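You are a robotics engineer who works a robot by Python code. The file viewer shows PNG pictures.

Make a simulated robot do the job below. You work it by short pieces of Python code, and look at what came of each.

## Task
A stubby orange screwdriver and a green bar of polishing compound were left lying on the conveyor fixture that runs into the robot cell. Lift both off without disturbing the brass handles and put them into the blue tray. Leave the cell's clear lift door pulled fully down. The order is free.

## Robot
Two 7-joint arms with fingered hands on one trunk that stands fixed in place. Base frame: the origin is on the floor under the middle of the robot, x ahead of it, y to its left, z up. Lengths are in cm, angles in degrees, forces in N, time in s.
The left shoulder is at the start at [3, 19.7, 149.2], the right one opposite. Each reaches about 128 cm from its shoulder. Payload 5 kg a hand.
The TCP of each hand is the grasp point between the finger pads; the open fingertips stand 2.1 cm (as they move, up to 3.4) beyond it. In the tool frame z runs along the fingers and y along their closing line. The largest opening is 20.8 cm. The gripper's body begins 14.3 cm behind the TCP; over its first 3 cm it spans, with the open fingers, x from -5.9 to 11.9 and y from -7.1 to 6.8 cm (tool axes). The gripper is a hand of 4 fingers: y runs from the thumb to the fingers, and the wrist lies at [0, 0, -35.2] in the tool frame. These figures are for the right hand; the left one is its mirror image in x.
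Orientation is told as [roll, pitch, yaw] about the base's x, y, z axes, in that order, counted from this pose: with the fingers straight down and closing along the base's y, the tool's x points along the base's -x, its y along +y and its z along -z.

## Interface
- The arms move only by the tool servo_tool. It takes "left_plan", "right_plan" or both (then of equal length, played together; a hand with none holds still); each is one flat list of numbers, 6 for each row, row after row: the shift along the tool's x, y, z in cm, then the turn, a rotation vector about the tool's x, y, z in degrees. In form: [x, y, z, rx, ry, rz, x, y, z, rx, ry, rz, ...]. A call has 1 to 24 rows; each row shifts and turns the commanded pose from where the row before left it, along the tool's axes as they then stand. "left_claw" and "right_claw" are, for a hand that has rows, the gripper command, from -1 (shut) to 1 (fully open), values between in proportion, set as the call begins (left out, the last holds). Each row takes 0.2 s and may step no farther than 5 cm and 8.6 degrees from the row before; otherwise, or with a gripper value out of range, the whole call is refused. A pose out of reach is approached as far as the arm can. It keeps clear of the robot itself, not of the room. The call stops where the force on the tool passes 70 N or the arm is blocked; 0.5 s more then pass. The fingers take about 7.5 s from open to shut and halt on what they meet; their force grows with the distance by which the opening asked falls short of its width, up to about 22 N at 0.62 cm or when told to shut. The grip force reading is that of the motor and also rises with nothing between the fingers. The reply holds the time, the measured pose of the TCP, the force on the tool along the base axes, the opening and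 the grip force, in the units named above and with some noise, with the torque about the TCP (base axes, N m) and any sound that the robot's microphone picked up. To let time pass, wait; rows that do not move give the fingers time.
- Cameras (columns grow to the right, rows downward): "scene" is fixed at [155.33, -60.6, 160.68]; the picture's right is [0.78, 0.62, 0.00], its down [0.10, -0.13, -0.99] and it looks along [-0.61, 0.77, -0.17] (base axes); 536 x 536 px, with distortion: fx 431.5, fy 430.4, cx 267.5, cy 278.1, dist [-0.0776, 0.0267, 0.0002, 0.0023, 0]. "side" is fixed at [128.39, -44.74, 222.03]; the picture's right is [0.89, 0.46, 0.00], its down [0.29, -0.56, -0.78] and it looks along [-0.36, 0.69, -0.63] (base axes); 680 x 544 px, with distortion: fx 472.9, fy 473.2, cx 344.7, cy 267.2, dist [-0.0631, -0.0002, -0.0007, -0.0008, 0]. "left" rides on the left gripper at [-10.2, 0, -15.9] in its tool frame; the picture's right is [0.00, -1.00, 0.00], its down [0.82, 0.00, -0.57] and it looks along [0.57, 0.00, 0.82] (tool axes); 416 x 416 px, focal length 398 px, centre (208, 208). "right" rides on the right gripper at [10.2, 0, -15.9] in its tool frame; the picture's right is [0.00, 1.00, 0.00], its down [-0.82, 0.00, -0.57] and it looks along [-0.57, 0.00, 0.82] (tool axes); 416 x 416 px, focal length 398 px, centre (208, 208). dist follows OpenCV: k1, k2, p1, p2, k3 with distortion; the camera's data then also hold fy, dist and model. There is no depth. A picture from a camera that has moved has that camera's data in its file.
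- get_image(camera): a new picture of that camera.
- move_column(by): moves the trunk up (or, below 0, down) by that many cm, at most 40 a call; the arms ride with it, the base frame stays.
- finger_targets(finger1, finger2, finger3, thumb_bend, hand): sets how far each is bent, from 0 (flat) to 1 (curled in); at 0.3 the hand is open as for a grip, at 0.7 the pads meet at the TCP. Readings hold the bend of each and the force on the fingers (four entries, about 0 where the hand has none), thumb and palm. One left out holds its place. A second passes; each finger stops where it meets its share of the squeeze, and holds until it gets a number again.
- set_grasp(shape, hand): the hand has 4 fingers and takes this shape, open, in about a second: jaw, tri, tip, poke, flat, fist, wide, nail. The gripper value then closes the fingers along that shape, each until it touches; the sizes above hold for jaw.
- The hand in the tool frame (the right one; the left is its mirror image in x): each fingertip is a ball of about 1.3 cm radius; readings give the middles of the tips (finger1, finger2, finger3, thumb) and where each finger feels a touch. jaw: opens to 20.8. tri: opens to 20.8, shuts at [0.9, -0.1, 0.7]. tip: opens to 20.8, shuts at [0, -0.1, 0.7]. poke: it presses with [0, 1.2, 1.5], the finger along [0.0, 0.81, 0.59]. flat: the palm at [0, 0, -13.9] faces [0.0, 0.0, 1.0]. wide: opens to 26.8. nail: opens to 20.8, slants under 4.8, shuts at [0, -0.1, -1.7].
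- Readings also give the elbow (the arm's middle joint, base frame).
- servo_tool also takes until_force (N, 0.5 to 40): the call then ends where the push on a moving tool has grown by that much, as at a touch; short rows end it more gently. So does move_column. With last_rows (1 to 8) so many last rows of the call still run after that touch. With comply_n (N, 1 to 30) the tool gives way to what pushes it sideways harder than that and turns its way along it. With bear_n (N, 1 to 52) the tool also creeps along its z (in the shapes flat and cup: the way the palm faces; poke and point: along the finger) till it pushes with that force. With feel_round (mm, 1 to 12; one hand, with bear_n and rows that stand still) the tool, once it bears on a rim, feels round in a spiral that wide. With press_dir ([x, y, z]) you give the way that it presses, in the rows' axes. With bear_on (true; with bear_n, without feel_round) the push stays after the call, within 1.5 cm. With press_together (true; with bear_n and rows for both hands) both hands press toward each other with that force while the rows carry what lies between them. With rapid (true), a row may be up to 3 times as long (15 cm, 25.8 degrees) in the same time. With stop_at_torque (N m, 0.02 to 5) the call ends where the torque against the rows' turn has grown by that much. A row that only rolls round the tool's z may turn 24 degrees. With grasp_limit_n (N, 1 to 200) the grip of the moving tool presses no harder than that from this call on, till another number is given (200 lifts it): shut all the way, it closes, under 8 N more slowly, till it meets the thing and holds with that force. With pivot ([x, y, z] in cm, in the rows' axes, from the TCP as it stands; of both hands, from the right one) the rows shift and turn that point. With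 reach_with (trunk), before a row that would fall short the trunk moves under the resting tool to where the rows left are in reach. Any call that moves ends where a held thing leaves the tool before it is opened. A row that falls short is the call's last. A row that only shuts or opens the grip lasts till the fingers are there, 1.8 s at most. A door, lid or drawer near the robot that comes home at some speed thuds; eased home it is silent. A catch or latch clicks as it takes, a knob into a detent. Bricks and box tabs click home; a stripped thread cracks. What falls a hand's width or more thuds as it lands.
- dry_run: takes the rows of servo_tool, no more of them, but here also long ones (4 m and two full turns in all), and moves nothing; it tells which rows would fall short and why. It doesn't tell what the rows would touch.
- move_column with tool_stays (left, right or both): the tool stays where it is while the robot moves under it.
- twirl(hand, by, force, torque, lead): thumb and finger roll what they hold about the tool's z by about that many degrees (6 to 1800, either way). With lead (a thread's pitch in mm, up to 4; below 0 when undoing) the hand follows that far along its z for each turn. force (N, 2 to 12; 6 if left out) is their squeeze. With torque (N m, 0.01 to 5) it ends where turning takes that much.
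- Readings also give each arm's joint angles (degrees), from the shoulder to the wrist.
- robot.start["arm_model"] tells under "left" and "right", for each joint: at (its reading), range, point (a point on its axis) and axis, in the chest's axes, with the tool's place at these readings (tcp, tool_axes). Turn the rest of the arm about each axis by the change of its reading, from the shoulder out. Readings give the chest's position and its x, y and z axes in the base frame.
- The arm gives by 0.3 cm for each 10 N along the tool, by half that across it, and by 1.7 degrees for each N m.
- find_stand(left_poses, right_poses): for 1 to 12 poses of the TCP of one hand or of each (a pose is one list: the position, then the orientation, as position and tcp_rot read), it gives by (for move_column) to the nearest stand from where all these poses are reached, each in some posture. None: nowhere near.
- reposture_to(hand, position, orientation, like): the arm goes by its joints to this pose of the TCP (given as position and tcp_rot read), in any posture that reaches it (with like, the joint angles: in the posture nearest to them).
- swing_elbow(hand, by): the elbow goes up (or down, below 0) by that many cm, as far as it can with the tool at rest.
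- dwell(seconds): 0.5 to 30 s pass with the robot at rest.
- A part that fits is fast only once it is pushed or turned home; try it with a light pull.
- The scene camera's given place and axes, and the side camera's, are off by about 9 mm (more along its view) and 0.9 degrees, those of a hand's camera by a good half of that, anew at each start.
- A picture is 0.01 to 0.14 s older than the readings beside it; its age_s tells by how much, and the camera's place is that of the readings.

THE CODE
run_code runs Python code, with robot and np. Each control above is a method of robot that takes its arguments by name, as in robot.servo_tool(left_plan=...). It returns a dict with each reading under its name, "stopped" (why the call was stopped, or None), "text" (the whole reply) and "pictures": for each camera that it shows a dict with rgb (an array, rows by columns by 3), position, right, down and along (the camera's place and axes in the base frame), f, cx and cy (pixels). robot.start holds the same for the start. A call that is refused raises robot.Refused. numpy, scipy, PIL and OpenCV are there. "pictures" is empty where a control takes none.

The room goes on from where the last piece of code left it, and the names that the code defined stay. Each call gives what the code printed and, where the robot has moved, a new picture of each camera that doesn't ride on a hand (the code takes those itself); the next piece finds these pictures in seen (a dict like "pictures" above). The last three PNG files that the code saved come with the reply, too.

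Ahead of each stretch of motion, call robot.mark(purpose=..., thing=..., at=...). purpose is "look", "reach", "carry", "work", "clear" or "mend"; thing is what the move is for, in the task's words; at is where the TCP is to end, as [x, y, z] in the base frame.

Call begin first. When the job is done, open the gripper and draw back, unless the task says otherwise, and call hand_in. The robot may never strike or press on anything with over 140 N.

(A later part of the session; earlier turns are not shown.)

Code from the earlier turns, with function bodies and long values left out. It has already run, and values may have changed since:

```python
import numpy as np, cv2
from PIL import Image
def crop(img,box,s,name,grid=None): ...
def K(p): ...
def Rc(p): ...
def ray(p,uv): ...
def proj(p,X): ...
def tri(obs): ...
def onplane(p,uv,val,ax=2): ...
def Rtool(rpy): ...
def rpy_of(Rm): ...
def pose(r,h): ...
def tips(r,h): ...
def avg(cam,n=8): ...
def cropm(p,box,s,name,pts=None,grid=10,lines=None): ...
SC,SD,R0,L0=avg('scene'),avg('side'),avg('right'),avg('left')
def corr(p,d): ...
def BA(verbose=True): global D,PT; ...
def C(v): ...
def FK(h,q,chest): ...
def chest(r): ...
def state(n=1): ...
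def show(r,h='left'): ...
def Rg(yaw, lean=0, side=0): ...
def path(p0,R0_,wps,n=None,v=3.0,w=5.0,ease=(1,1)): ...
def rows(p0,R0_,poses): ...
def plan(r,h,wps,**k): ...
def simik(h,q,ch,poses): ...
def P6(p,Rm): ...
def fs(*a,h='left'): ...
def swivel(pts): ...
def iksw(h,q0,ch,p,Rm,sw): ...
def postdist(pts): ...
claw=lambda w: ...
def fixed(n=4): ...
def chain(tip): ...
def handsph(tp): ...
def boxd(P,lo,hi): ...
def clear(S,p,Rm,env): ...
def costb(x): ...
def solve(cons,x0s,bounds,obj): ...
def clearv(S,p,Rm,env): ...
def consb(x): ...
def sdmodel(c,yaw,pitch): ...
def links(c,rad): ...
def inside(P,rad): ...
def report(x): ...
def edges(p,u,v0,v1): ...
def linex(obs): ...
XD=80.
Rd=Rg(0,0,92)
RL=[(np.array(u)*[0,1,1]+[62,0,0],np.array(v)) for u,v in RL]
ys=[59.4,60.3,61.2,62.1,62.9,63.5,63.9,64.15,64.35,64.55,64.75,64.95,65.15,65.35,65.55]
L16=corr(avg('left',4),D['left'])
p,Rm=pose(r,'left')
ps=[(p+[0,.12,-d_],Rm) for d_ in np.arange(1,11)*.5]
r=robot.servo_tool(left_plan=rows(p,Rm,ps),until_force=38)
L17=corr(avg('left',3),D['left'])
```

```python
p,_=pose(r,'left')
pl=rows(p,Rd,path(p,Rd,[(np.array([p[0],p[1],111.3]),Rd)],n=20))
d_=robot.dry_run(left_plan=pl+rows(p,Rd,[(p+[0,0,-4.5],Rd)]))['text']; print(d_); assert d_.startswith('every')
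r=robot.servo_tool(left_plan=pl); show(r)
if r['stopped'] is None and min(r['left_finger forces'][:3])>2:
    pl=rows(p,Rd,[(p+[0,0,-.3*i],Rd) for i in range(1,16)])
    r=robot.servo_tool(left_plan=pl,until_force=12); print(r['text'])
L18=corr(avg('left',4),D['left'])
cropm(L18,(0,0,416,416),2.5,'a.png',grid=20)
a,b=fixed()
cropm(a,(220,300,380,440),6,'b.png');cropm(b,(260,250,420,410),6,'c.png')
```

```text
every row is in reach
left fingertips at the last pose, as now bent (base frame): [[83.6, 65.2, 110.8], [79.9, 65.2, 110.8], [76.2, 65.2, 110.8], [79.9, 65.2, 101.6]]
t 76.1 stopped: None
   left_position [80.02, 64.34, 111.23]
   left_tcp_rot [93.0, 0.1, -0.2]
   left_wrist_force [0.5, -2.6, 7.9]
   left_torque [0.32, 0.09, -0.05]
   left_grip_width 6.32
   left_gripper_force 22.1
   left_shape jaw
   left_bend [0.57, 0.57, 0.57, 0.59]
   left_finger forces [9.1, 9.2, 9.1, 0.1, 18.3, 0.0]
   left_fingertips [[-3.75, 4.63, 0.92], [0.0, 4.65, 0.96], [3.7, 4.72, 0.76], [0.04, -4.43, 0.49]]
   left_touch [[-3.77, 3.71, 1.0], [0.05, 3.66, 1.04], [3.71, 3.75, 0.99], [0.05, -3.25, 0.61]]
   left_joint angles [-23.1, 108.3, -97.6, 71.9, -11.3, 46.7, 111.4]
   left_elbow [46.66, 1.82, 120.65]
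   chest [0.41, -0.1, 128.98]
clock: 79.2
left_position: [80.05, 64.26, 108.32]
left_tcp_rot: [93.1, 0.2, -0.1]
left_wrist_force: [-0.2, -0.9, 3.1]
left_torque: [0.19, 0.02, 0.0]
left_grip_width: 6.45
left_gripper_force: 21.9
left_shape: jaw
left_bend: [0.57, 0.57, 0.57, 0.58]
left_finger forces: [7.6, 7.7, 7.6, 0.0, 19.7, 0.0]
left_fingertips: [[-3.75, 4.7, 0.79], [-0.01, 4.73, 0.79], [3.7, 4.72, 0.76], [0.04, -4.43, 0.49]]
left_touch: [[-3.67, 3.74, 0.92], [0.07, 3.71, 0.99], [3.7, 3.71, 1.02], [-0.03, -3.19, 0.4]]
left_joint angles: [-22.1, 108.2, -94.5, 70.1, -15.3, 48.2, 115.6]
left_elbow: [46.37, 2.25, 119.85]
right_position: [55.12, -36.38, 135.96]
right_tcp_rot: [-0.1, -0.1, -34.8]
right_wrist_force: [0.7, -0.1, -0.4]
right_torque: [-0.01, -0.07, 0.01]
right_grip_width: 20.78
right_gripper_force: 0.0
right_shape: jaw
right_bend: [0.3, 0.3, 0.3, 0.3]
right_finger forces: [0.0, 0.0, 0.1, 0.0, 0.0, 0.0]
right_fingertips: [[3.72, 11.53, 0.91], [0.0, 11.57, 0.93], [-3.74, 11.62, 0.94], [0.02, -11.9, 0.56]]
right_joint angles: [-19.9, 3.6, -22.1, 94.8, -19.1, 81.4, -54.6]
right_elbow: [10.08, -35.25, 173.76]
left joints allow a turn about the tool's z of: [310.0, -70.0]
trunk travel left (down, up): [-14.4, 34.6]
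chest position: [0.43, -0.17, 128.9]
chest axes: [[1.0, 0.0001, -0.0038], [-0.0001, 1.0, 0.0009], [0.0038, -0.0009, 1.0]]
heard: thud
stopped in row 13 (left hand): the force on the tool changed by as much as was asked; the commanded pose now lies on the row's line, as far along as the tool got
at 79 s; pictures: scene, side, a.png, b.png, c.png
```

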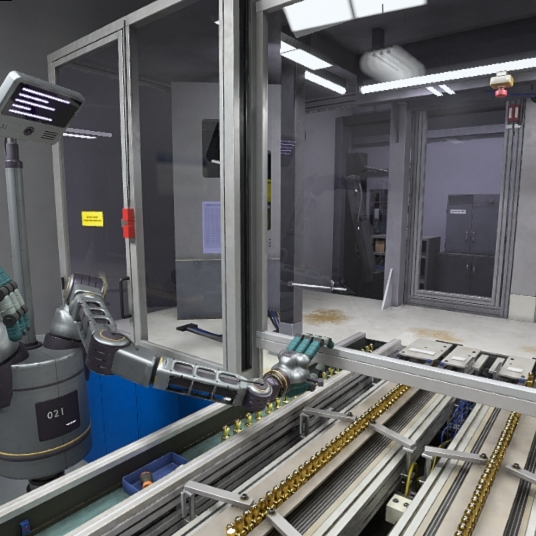

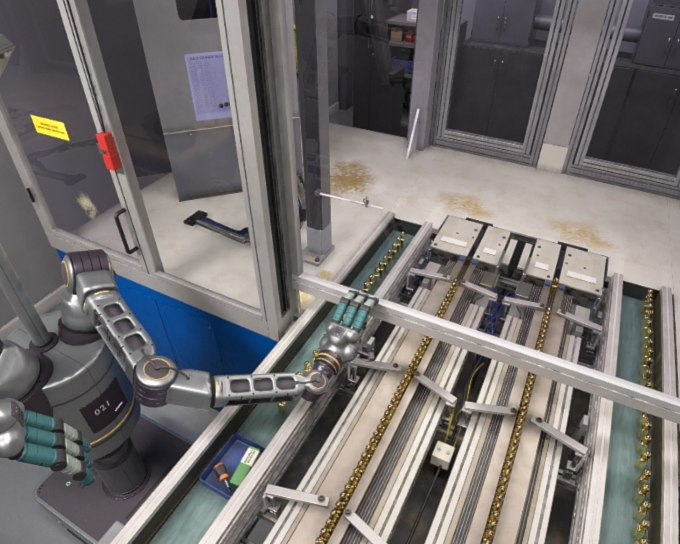

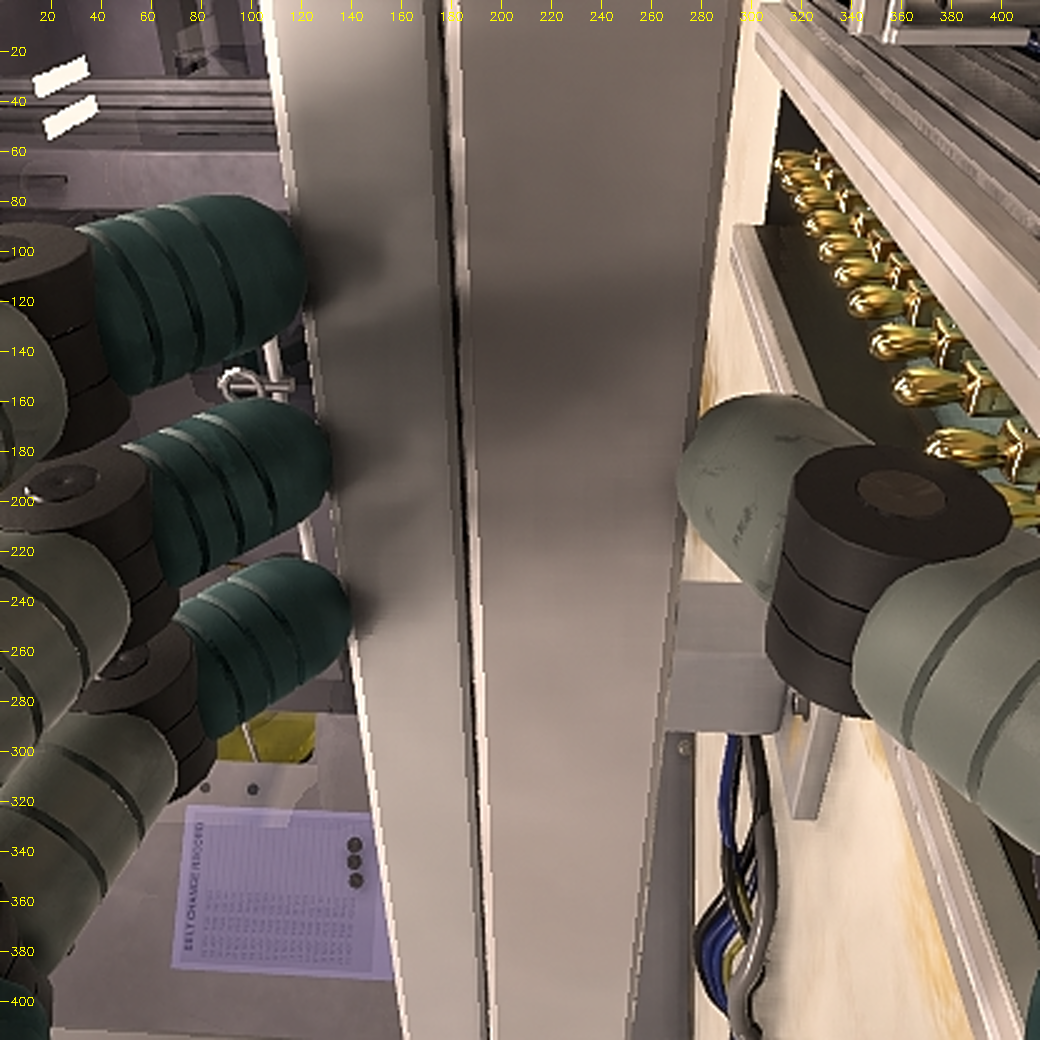

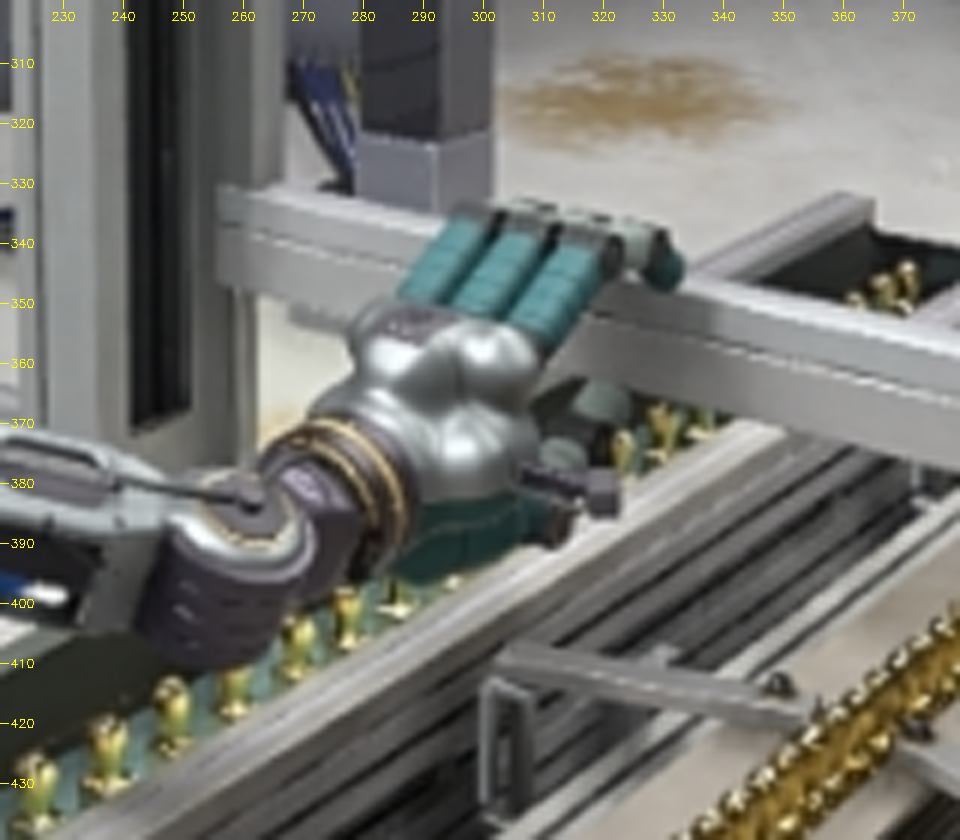

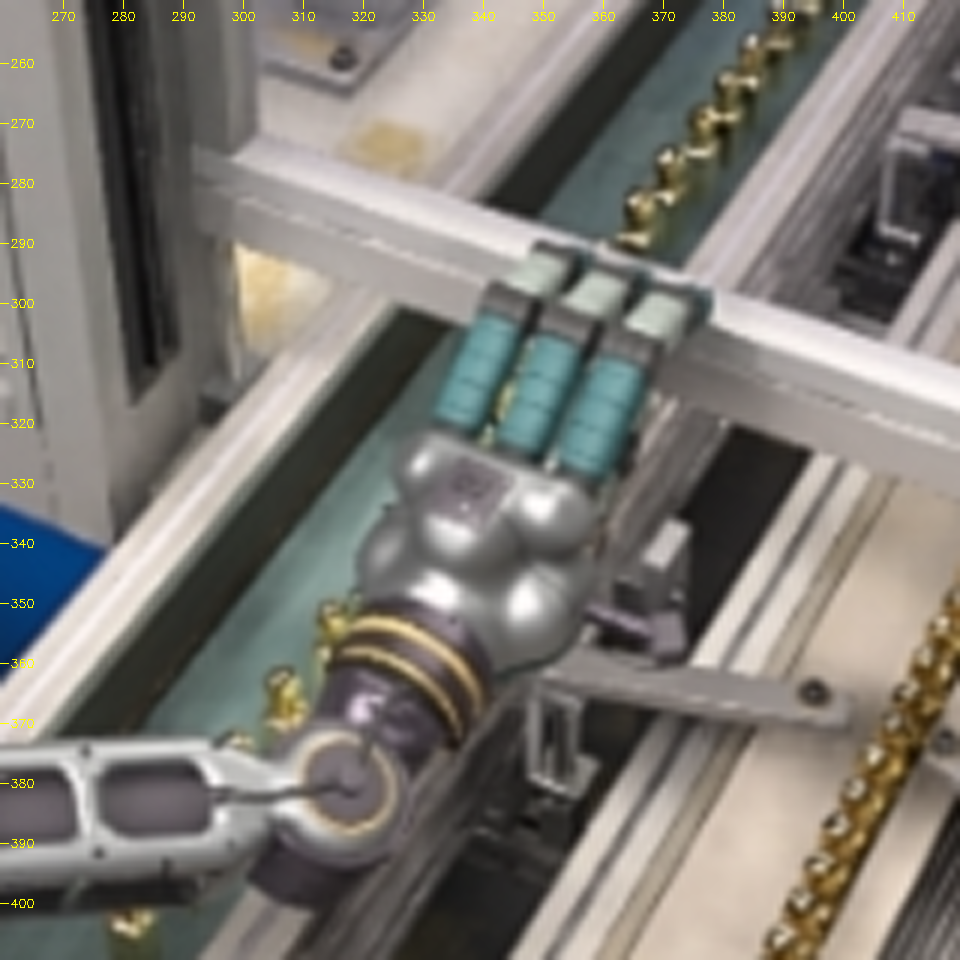

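```python
p,_=pose(r,'left')
pe=np.array([77,48,116.])
robot.mark(purpose='clear',thing="cell's clear lift door",at=pe.tolist())
r=robot.servo_tool(left_plan=[0]*6*4,left_claw=claw(9.5)); show(r)
assert max(r['left_finger forces'])<2.5
pl=rows(p,Rd,path(p,Rd,[(p+[0,-4,0],Rd),(pe,Rg(0,0,80))],n=12))
r=robot.servo_tool(left_plan=pl,left_claw=claw(14)); show(r)
a,b=fixed(8)
def rail_bottom(cam,X):
    u,v=proj(cam,[X,64.75,105.1])[0]; return (u,v)
lines=[((50.5,64.75,105.1),(130,64.75,105.1))]
cropm(a,(235,310,335,400),9,'a.png',lines=[(np.array(u),np.array(v)) for u,v in lines])
Image.fromarray(cv2.resize(np.hstack([SD['rgb'][220:544,190:480],b['rgb'][220:544,190:480]]),None,fx=2.6,fy=2.6,interpolation=cv2.INTER_CUBIC)).save('b.png')
L19=corr(avg('left',4),D['left']); cropm(L19,(0,0,416,416),2.5,'c.png',grid=20)
```

```text
t 82.2 stopped: None
   left_position [79.94, 64.36, 108.13]
   left_tcp_rot [92.4, 0.2, -0.1]
   left_wrist_force [-0.9, -2.4, 0.6]
   left_mean force [0.15, -2.63, 1.04]
   left_torque [0.18, 0.01, 0.01]
   left_grip_width 9.45
   left_gripper_force 0.0
   left_shape jaw
   left_bend [0.52, 0.52, 0.51, 0.52]
   left_finger forces [1.3, 0.4, 1.3, 0.1, 0.0, 0.1]
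   left_fingertips [[-3.67, 5.98, 0.9], [0.04, 5.98, 0.8], [3.75, 6.16, 0.94], [0.0, -6.18, 0.55]]
   left_touch [[-3.53, 6.12, 2.41], [0.21, 6.1, 2.43], [3.84, 6.27, 2.32], None]
   left_joint angles [-22.3, 107.8, -94.2, 70.4, -15.1, 47.8, 115.4]
   left_elbow [46.91, 2.28, 120.19]
   chest [0.46, -0.18, 128.92]
t 85.1 stopped: None
   left_position [77.05, 48.16, 115.79]
   left_tcp_rot [80.4, 0.0, 0.1]
   left_wrist_force [0.0, -0.6, 0.8]
   left_torque [-0.02, 0.01, -0.01]
   left_grip_width 13.71
   left_gripper_force 0.1
   left_shape jaw
   left_bend [0.43, 0.43, 0.43, 0.44]
   left_finger forces [0.0, 0.0, 0.0, 0.0, 0.1, 0.1]
   left_fingertips [[-3.69, 8.32, 1.03], [-0.04, 8.27, 0.9], [3.68, 8.3, 0.92], [-0.02, -8.56, 0.61]]
   left_joint angles [-42.9, 93.9, -84.3, 84.2, -15.4, 50.8, 107.0]
   left_elbow [40.93, -9.2, 135.88]
   chest [0.51, -0.31, 129.0]
at 85 s; pictures: scene, side, a.png, b.png, c.png
```

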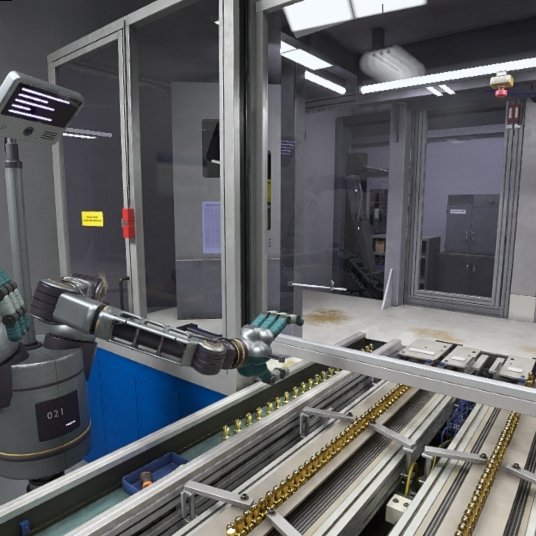

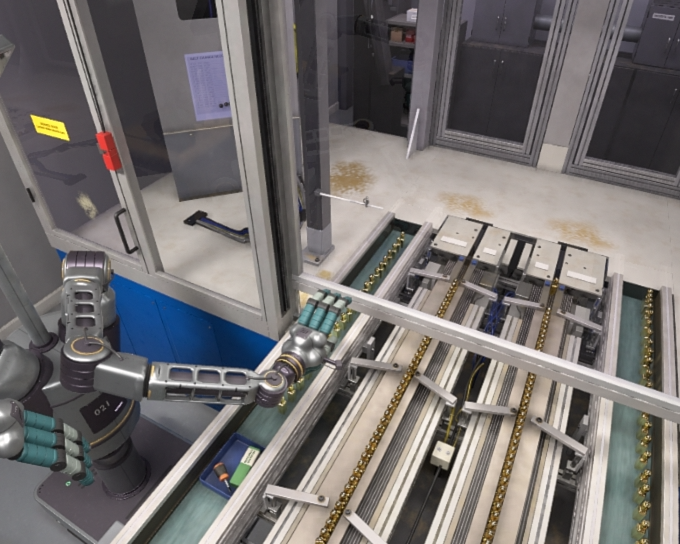

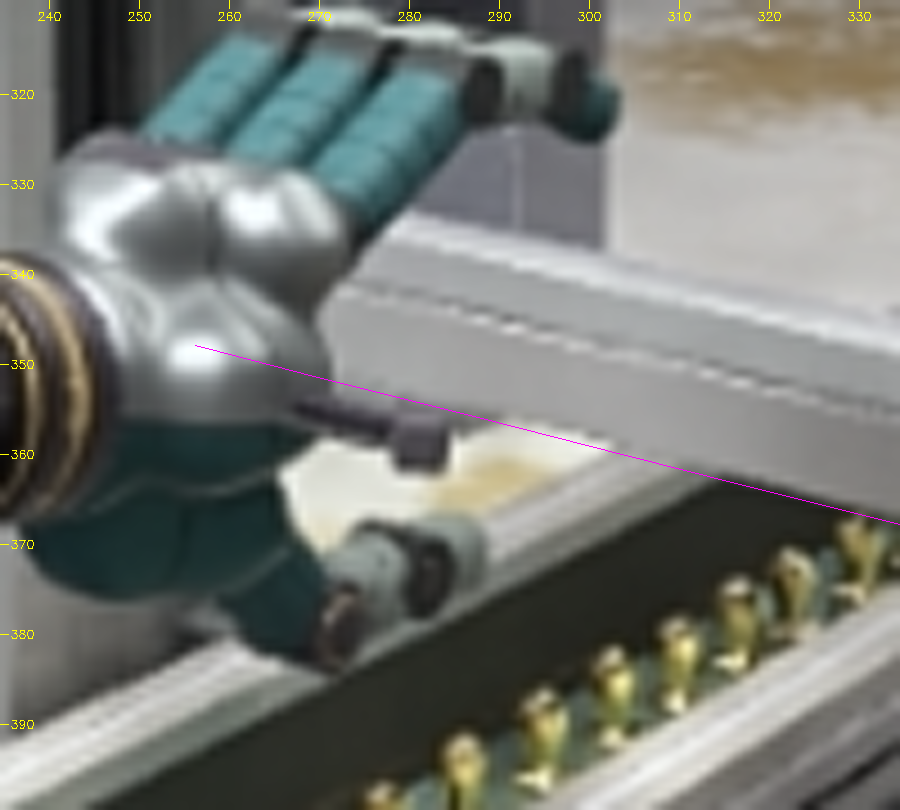

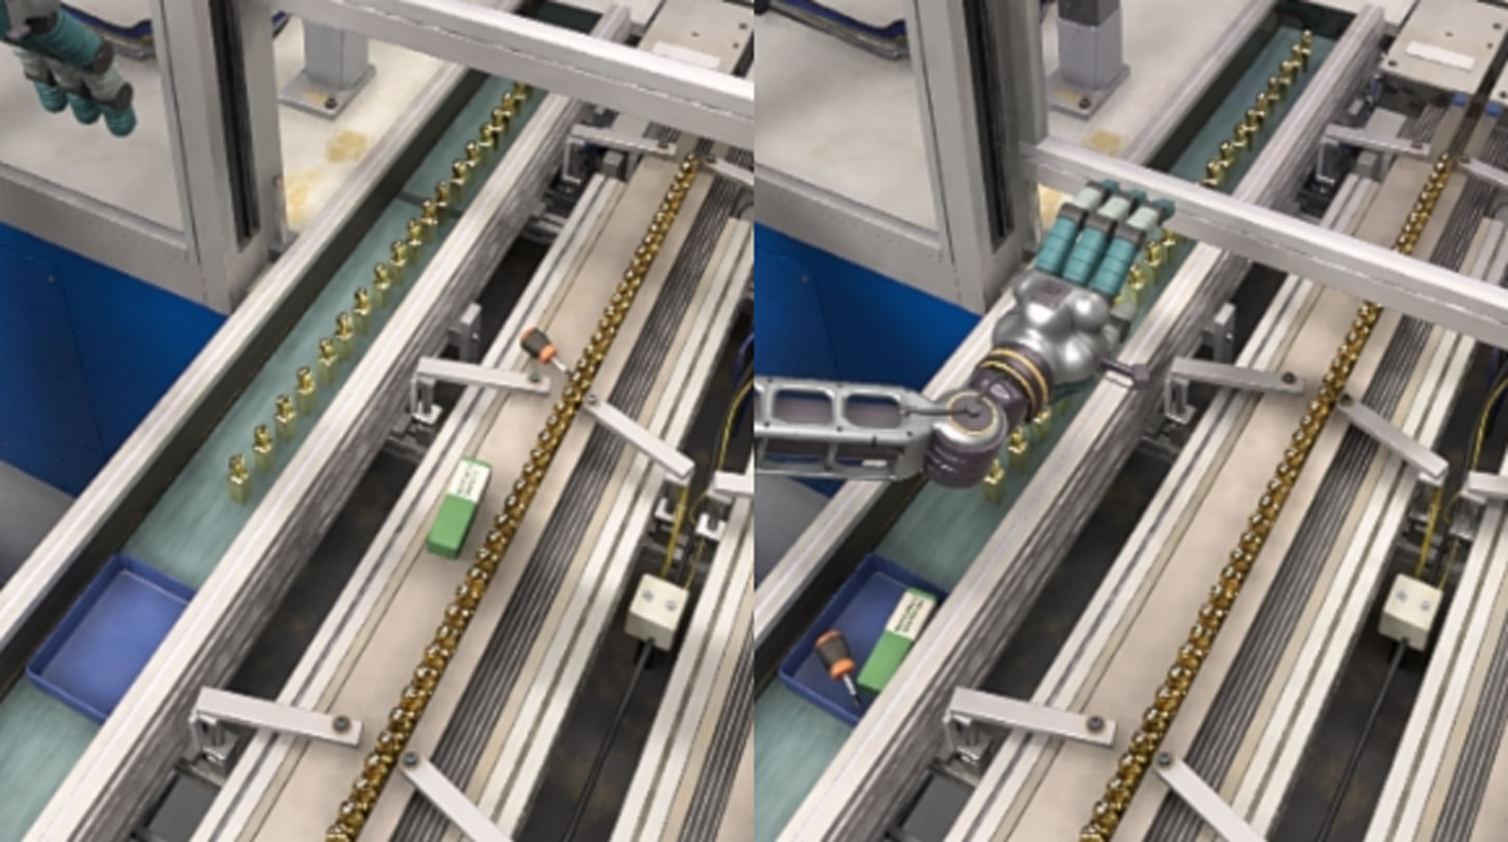

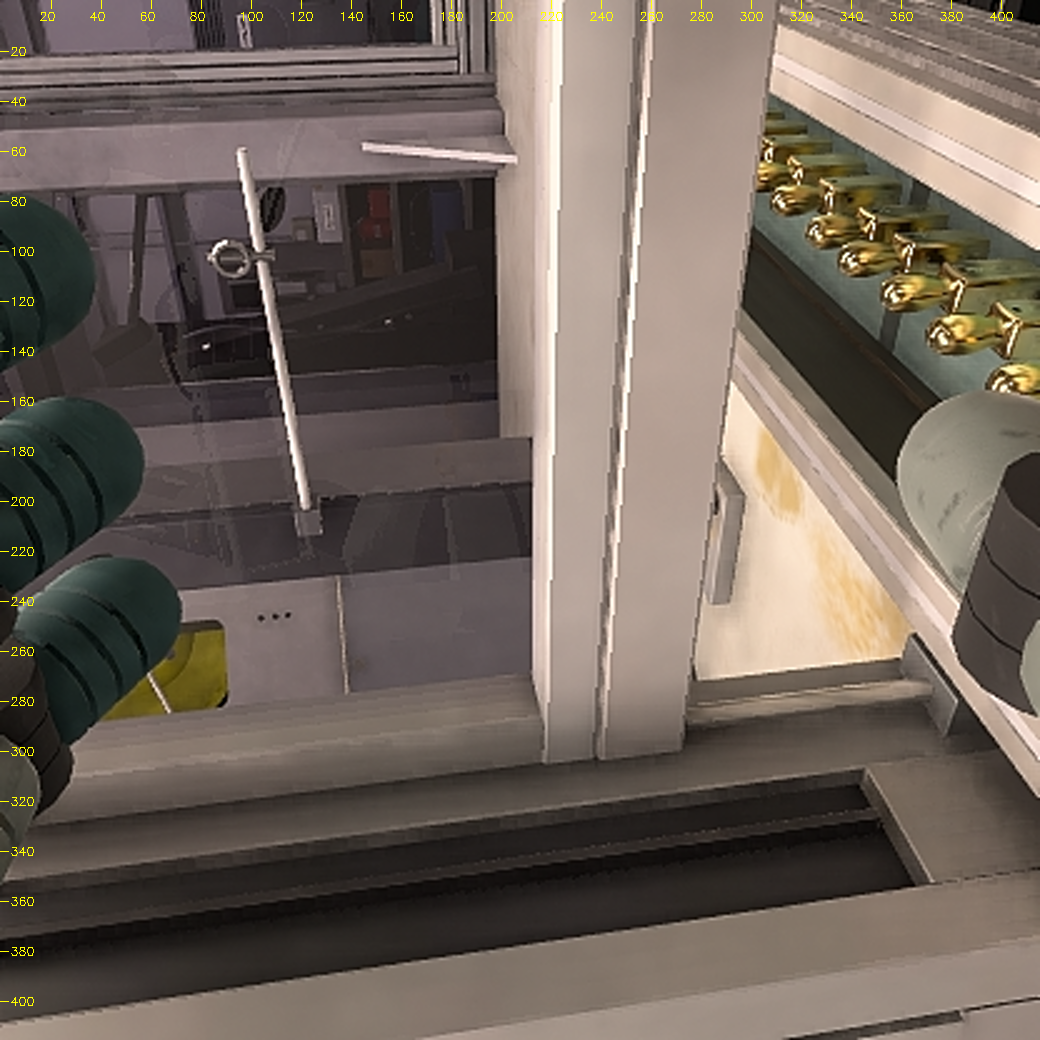

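Request:
hand_in()

```text
Handed in.
```

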